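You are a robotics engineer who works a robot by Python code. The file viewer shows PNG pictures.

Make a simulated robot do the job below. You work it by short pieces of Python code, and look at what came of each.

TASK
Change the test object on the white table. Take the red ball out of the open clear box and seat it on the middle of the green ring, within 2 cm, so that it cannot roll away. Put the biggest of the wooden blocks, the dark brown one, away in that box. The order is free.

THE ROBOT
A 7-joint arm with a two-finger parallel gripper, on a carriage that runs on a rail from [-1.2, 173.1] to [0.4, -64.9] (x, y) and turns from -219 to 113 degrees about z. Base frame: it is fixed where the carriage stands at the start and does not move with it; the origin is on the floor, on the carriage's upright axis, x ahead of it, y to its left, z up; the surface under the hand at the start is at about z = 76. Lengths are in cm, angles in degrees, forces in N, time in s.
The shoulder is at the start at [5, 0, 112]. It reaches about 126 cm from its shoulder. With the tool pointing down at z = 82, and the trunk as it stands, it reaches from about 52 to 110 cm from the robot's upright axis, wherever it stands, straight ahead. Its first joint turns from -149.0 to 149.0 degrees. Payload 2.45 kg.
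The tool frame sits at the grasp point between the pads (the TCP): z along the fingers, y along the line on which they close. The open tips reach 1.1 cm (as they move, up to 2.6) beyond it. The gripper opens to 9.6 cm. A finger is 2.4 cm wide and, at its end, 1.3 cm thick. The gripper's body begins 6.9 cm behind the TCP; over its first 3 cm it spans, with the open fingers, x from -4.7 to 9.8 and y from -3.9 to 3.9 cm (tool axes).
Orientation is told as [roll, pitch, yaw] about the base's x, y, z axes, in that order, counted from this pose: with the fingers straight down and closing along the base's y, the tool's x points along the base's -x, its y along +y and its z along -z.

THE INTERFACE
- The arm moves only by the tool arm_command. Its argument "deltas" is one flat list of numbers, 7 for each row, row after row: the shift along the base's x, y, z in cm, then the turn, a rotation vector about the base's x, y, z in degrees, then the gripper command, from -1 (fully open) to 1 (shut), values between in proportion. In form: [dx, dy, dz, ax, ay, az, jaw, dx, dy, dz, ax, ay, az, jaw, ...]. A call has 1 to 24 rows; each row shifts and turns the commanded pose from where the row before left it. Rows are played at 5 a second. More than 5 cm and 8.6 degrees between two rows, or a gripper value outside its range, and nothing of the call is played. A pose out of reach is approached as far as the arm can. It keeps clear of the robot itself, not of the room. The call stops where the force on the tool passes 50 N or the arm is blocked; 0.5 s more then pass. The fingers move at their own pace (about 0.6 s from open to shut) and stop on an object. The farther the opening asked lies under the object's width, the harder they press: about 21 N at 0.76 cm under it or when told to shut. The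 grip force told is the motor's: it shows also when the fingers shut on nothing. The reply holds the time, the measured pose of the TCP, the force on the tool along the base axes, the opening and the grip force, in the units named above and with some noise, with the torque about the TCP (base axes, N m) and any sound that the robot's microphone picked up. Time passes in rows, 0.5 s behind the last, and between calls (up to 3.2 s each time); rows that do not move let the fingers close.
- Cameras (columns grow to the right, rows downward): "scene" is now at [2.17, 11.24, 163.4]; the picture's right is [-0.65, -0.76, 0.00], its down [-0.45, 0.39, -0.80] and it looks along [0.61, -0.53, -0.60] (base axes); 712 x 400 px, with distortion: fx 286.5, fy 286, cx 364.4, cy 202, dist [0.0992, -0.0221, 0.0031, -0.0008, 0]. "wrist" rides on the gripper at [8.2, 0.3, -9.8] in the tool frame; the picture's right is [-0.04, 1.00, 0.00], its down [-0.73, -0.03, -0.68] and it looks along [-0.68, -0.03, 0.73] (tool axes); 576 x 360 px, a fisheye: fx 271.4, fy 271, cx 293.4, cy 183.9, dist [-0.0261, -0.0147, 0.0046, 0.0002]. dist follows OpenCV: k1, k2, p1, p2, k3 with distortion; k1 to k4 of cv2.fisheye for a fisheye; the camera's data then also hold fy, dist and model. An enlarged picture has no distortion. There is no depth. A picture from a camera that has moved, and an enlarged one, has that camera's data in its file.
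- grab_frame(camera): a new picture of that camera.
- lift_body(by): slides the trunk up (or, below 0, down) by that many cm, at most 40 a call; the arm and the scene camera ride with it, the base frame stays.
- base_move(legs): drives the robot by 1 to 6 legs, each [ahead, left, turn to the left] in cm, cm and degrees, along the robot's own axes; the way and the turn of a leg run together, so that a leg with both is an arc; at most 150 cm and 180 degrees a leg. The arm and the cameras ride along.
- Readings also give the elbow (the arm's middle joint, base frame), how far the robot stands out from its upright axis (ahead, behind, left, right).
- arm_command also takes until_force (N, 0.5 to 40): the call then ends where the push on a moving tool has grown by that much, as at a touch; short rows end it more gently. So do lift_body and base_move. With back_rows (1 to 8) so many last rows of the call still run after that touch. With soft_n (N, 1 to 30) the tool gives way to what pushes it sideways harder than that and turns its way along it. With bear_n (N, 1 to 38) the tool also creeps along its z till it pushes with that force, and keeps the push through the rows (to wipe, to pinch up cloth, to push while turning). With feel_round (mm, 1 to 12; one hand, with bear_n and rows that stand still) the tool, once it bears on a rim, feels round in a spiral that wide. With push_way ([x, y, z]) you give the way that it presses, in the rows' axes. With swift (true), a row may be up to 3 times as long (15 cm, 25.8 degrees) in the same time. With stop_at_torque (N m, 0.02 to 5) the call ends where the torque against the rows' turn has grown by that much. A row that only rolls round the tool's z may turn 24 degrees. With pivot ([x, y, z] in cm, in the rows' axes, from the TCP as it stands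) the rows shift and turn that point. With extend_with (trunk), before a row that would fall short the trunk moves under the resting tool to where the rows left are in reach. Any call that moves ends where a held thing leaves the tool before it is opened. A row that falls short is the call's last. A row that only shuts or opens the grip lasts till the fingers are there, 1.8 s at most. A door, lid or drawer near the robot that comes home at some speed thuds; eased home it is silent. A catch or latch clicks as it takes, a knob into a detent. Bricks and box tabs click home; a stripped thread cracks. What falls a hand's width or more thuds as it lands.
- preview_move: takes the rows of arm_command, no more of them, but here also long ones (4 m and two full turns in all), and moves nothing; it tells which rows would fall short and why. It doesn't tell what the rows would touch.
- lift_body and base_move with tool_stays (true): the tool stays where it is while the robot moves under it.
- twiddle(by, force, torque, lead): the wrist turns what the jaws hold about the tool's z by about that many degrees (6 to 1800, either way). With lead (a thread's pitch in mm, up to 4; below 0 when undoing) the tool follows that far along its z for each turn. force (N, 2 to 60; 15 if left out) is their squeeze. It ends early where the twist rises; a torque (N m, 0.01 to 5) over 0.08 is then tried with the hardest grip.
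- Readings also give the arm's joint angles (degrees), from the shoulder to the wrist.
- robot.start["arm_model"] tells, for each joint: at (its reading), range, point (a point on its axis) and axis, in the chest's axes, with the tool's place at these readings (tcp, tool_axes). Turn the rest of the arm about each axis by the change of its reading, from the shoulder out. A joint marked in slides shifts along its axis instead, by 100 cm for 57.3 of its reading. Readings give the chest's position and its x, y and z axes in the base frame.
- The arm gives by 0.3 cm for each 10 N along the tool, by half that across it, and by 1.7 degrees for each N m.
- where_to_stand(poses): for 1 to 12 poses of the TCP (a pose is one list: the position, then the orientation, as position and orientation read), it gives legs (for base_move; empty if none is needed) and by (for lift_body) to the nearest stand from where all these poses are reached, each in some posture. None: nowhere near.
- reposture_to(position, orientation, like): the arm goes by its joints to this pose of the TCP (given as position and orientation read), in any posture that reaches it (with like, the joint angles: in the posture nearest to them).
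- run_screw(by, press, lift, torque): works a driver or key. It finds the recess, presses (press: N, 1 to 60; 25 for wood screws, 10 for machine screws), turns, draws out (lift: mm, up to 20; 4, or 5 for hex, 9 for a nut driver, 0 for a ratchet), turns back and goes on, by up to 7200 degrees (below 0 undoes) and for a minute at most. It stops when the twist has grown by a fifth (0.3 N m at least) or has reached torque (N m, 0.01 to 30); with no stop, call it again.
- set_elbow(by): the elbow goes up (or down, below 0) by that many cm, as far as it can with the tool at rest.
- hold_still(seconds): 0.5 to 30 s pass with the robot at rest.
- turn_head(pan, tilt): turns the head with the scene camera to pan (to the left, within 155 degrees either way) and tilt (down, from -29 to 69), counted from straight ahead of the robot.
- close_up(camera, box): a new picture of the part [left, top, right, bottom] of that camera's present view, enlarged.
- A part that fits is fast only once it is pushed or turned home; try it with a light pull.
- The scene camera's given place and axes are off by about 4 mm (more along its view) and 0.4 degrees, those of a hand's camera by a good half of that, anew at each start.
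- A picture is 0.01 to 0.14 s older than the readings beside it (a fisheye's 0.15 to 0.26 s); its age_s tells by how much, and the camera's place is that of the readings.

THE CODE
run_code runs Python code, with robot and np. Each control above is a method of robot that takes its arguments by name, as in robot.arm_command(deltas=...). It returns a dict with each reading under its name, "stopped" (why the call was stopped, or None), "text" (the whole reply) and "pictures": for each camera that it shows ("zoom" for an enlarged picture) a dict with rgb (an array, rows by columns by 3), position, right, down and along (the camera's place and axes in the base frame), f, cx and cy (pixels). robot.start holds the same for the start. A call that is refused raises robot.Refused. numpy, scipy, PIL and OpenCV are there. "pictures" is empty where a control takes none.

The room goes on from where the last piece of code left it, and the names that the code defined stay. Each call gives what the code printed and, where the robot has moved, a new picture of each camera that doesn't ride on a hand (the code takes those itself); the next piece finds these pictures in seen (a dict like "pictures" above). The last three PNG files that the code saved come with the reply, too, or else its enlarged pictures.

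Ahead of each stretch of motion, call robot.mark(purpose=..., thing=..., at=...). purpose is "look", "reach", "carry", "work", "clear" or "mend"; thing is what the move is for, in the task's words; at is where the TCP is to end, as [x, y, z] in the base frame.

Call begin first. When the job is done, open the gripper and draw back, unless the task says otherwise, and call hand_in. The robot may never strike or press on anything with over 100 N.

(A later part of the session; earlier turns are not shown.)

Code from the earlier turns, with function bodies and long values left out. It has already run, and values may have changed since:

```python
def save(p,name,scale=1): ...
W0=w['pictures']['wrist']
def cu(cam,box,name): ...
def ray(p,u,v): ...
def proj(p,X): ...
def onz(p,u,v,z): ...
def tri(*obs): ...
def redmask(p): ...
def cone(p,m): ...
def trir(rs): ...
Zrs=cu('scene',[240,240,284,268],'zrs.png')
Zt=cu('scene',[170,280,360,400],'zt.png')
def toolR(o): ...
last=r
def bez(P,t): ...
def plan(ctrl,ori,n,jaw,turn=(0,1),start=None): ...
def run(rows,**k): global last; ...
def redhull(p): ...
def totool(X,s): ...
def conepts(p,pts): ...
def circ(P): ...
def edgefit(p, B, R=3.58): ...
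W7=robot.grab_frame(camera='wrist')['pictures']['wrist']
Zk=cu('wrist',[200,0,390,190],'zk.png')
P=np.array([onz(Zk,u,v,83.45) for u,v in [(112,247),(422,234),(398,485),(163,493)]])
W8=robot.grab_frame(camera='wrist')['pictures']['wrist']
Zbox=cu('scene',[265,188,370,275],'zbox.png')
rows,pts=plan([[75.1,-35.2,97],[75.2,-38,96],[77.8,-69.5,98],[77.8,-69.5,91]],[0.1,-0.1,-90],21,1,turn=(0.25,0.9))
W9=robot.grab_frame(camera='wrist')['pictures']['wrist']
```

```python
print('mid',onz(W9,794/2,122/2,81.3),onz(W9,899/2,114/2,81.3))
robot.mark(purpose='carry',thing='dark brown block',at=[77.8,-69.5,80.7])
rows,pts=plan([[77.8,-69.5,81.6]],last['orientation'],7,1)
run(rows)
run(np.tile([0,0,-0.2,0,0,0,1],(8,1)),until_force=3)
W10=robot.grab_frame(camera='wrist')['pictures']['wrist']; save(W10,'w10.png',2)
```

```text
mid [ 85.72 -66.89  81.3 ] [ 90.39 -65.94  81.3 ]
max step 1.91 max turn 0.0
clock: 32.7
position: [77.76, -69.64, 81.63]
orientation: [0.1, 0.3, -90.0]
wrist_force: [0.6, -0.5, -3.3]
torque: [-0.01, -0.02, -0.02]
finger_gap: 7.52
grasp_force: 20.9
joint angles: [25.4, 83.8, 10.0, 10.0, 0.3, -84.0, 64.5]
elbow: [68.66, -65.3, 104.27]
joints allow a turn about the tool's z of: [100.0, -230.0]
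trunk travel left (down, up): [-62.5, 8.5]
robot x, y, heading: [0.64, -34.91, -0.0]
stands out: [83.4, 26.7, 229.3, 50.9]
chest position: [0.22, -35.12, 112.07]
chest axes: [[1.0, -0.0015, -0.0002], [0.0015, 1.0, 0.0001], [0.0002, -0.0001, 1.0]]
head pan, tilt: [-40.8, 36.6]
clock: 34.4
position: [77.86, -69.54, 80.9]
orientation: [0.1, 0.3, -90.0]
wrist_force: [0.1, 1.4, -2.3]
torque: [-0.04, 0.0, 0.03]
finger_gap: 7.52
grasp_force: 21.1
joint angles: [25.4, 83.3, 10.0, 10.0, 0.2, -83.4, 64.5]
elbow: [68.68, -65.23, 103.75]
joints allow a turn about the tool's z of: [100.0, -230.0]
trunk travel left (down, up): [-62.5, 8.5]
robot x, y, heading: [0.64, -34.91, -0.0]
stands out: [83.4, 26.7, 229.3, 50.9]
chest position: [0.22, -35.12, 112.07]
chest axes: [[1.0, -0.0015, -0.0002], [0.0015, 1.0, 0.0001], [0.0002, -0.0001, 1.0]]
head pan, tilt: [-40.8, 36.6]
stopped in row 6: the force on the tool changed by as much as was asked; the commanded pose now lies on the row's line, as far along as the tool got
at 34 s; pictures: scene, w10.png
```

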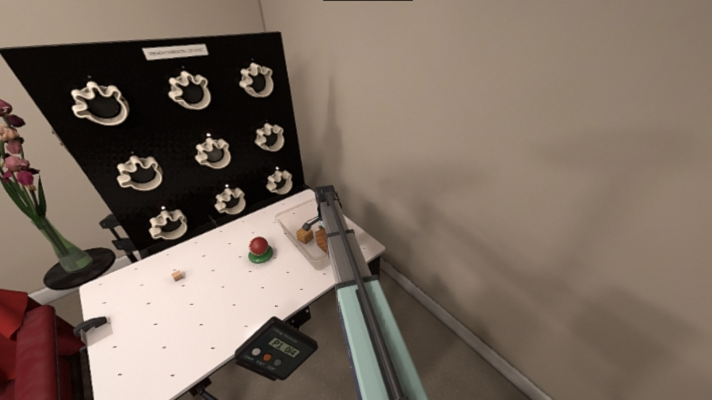

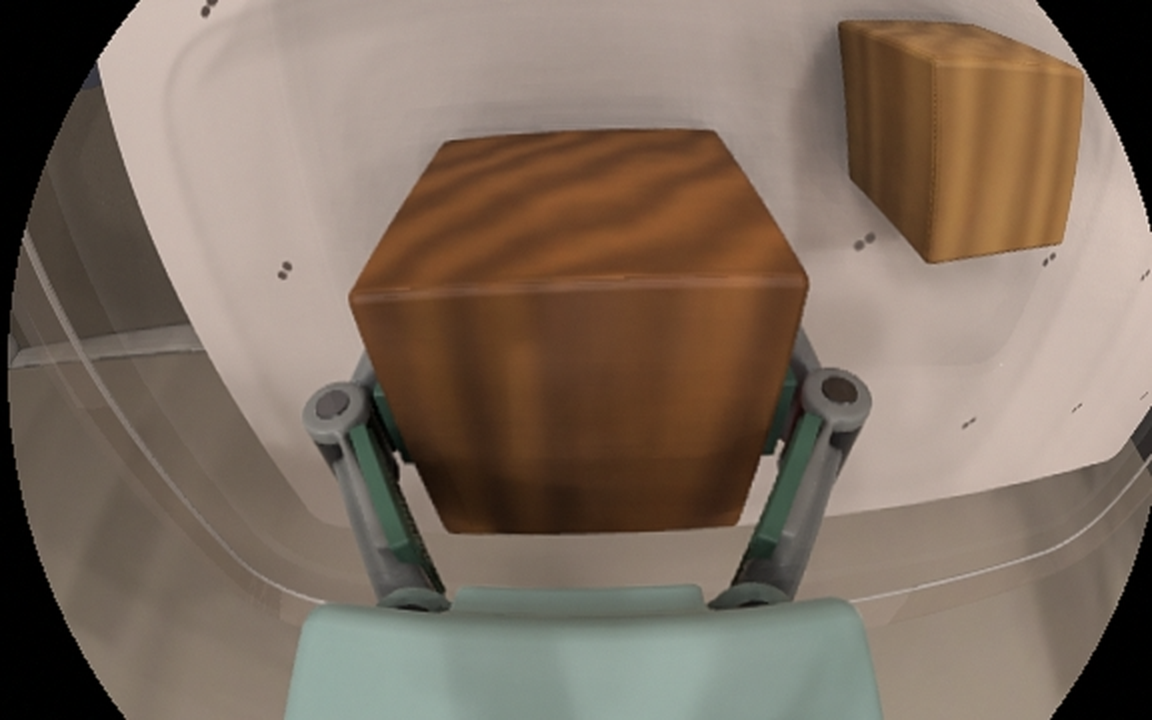

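```python
robot.mark(purpose='clear',thing='dark brown block',at=[72,-66,103])
rows,pts=plan([[77.86,-69.54,95],[77.86,-69.54,100],[72,-66,103]],last['orientation'],11,-1)
print(pts)
rows=np.vstack([[0,0,0,0,0,0,-1],rows])
run(rows)
W11=robot.grab_frame(camera='wrist')['pictures']['wrist']; save(W11,'w11.png',2)
Zf=cu('scene',[225,190,370,320],'zf.png')
Zf2=cu('scene',[240,230,282,268],'zf2.png')
```

```text
max step 3.22 max turn 0.0
[[ 77.86 -69.54  80.9 ]
 [ 77.86 -69.54  81.39]
 [ 77.86 -69.54  82.85]
 [ 77.85 -69.54  85.29]
 [ 77.81 -69.51  88.46]
 [ 77.68 -69.43  91.68]
 [ 77.35 -69.23  94.87]
 [ 76.6  -68.78  97.96]
 [ 75.12 -67.88 100.6 ]
 [ 73.48 -66.9  102.11]
 [ 72.38 -66.23 102.8 ]
 [ 72.   -66.   103.  ]]
clock: 37.6
position: [72.15, -65.96, 102.94]
orientation: [0.1, 0.3, -90.0]
wrist_force: [-0.6, -0.6, 0.7]
torque: [0.01, -0.02, 0.01]
finger_gap: 9.58
grasp_force: 0.1
joint angles: [24.8, 99.7, 8.2, 8.2, 0.2, -99.8, 65.2]
elbow: [62.98, -61.99, 122.91]
joints allow a turn about the tool's z of: [100.0, -230.0]
trunk travel left (down, up): [-62.5, 8.5]
robot x, y, heading: [0.64, -34.91, -0.0]
stands out: [78.8, 26.7, 229.3, 50.9]
chest position: [0.2, -35.11, 112.07]
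chest axes: [[1.0, -0.0015, 0.0], [0.0015, 1.0, 0.0], [0.0, 0.0, 1.0]]
head pan, tilt: [-40.8, 36.6]
zf.png {'position': array([  2.45, -23.85, 163.4 ]), 'right': array([-0.66, -0.76,  0.  ]), 'down': array([-0.45,  0.39, -0.8 ]), 'along': array([ 0.61, -0.53, -0.6 ]), 'f': 890.4, 'cx': 559.0, 'cy': 37.3, 'age_s': 0.036} (398, 712, 3)
zf2.png {'position': array([  2.45, -23.85, 163.4 ]), 'right': array([-0.66, -0.76,  0.  ]), 'down': array([-0.45,  0.39, -0.8 ]), 'along': array([ 0.61, -0.53, -0.6 ]), 'f': 3022.5, 'cx': 1427.3, 'cy': -288.2, 'age_s': 0.036} (398, 712, 3)
at 38 s; pictures: scene, w11.png, zf.png, zf2.png
```

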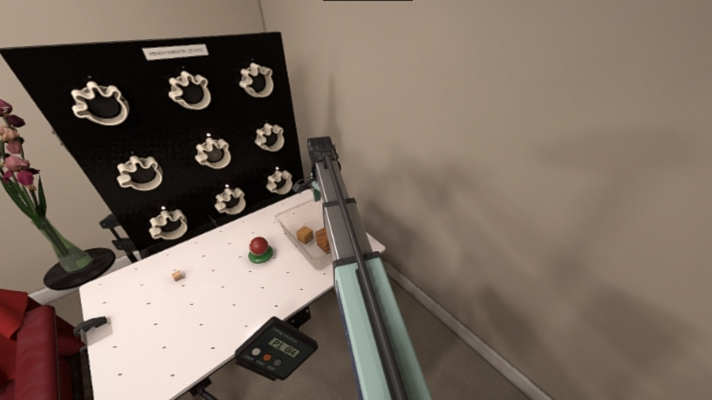

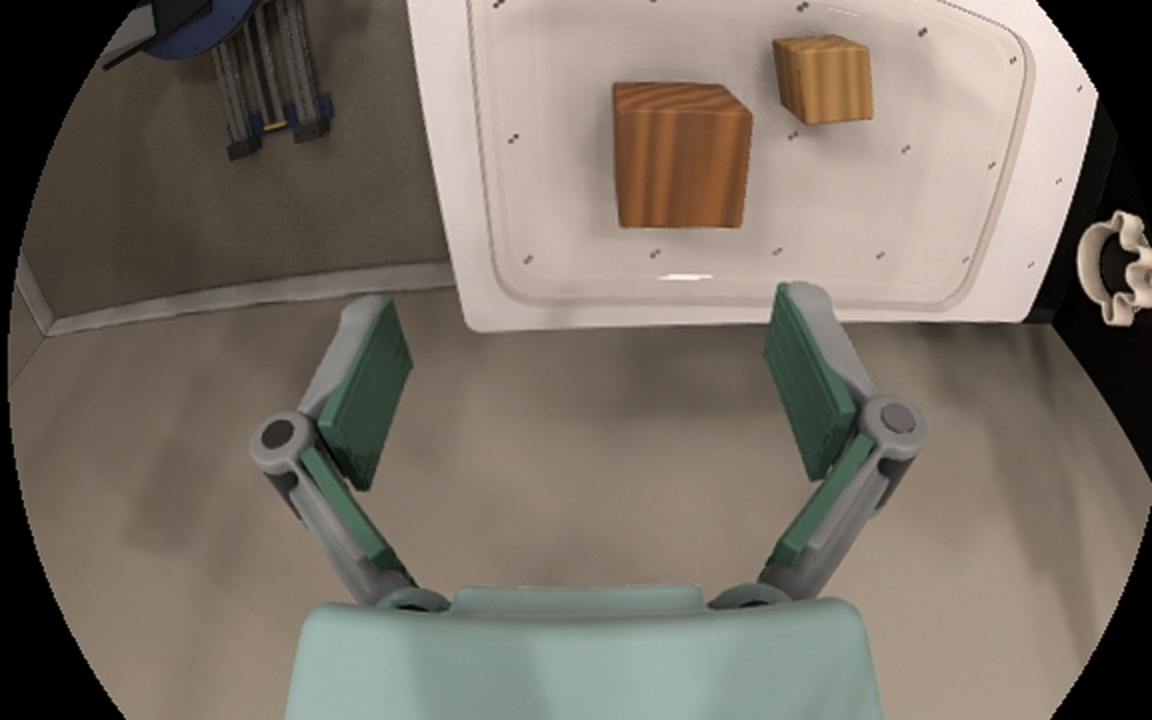

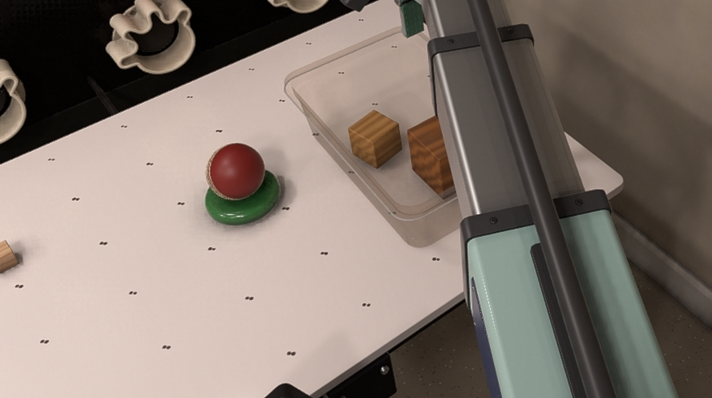

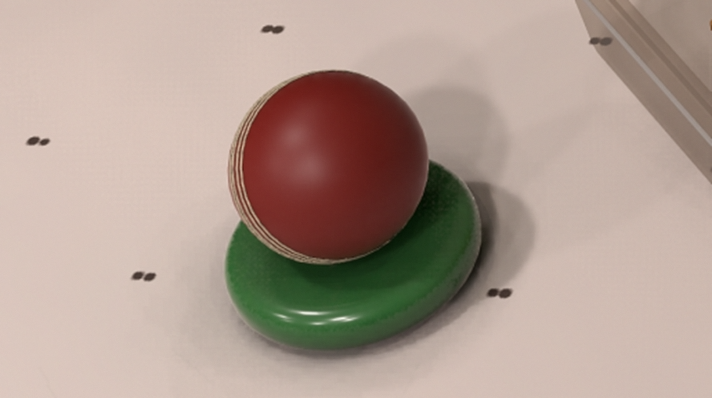

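```python
o,d,a,e=conepts(Zf2,[(329,70),(229,167),(429,167),(329,264),(399,98),(259,236),(399,236),(259,98)])
B=o+d*(81.45-o[2])/d[2]; print('ball',B,e)
print('ring hole, same camera, before',onz(Zrs,333,166,78.1))
print('ring now',circ([onz(Zf2,u,v,77.1) for u,v in [(226,265),(250,325),(320,351),(400,334),(460,285),(481,228),(462,178)]]))
print('ring before',circ([onz(Zrs,u,v,77.1) for u,v in [(168,215),(200,297),(295,333),(400,311),(485,243),(513,165),(485,98)]]))
Zc2=cu('scene',[230,310,325,385],'zc2.png')
```

```text
ball [ 91.33 -45.95  81.45] 1.6116630884101208
ring hole, same camera, before [ 91.42 -45.95  78.1 ]
ring now (array([ 91.  , -45.87]), np.float64(4.86))
ring before (array([ 91.01, -45.87]), np.float64(4.87))
zc2.png {'position': array([  2.45, -23.85, 163.4 ]), 'right': array([-0.66, -0.76,  0.  ]), 'down': array([-0.45,  0.39, -0.8 ]), 'along': array([ 0.61, -0.53, -0.6 ]), 'f': 1590.9, 'cx': 821.3, 'cy': -579.6, 'age_s': 0.036} (398, 712, 3)
at 38 s; pictures: zc2.png
```

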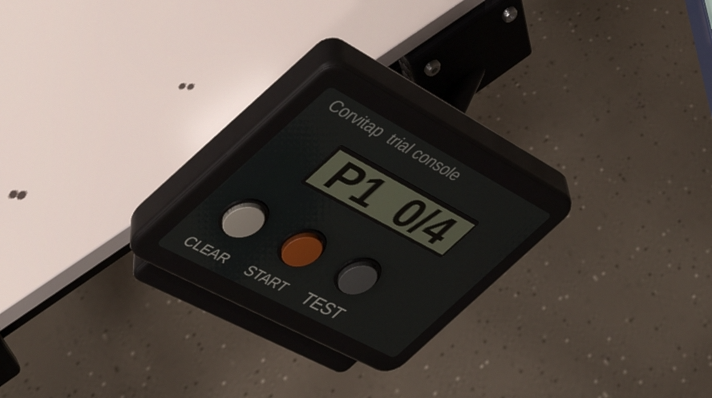

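Request:
hand_in()

```text
Handed in.
```

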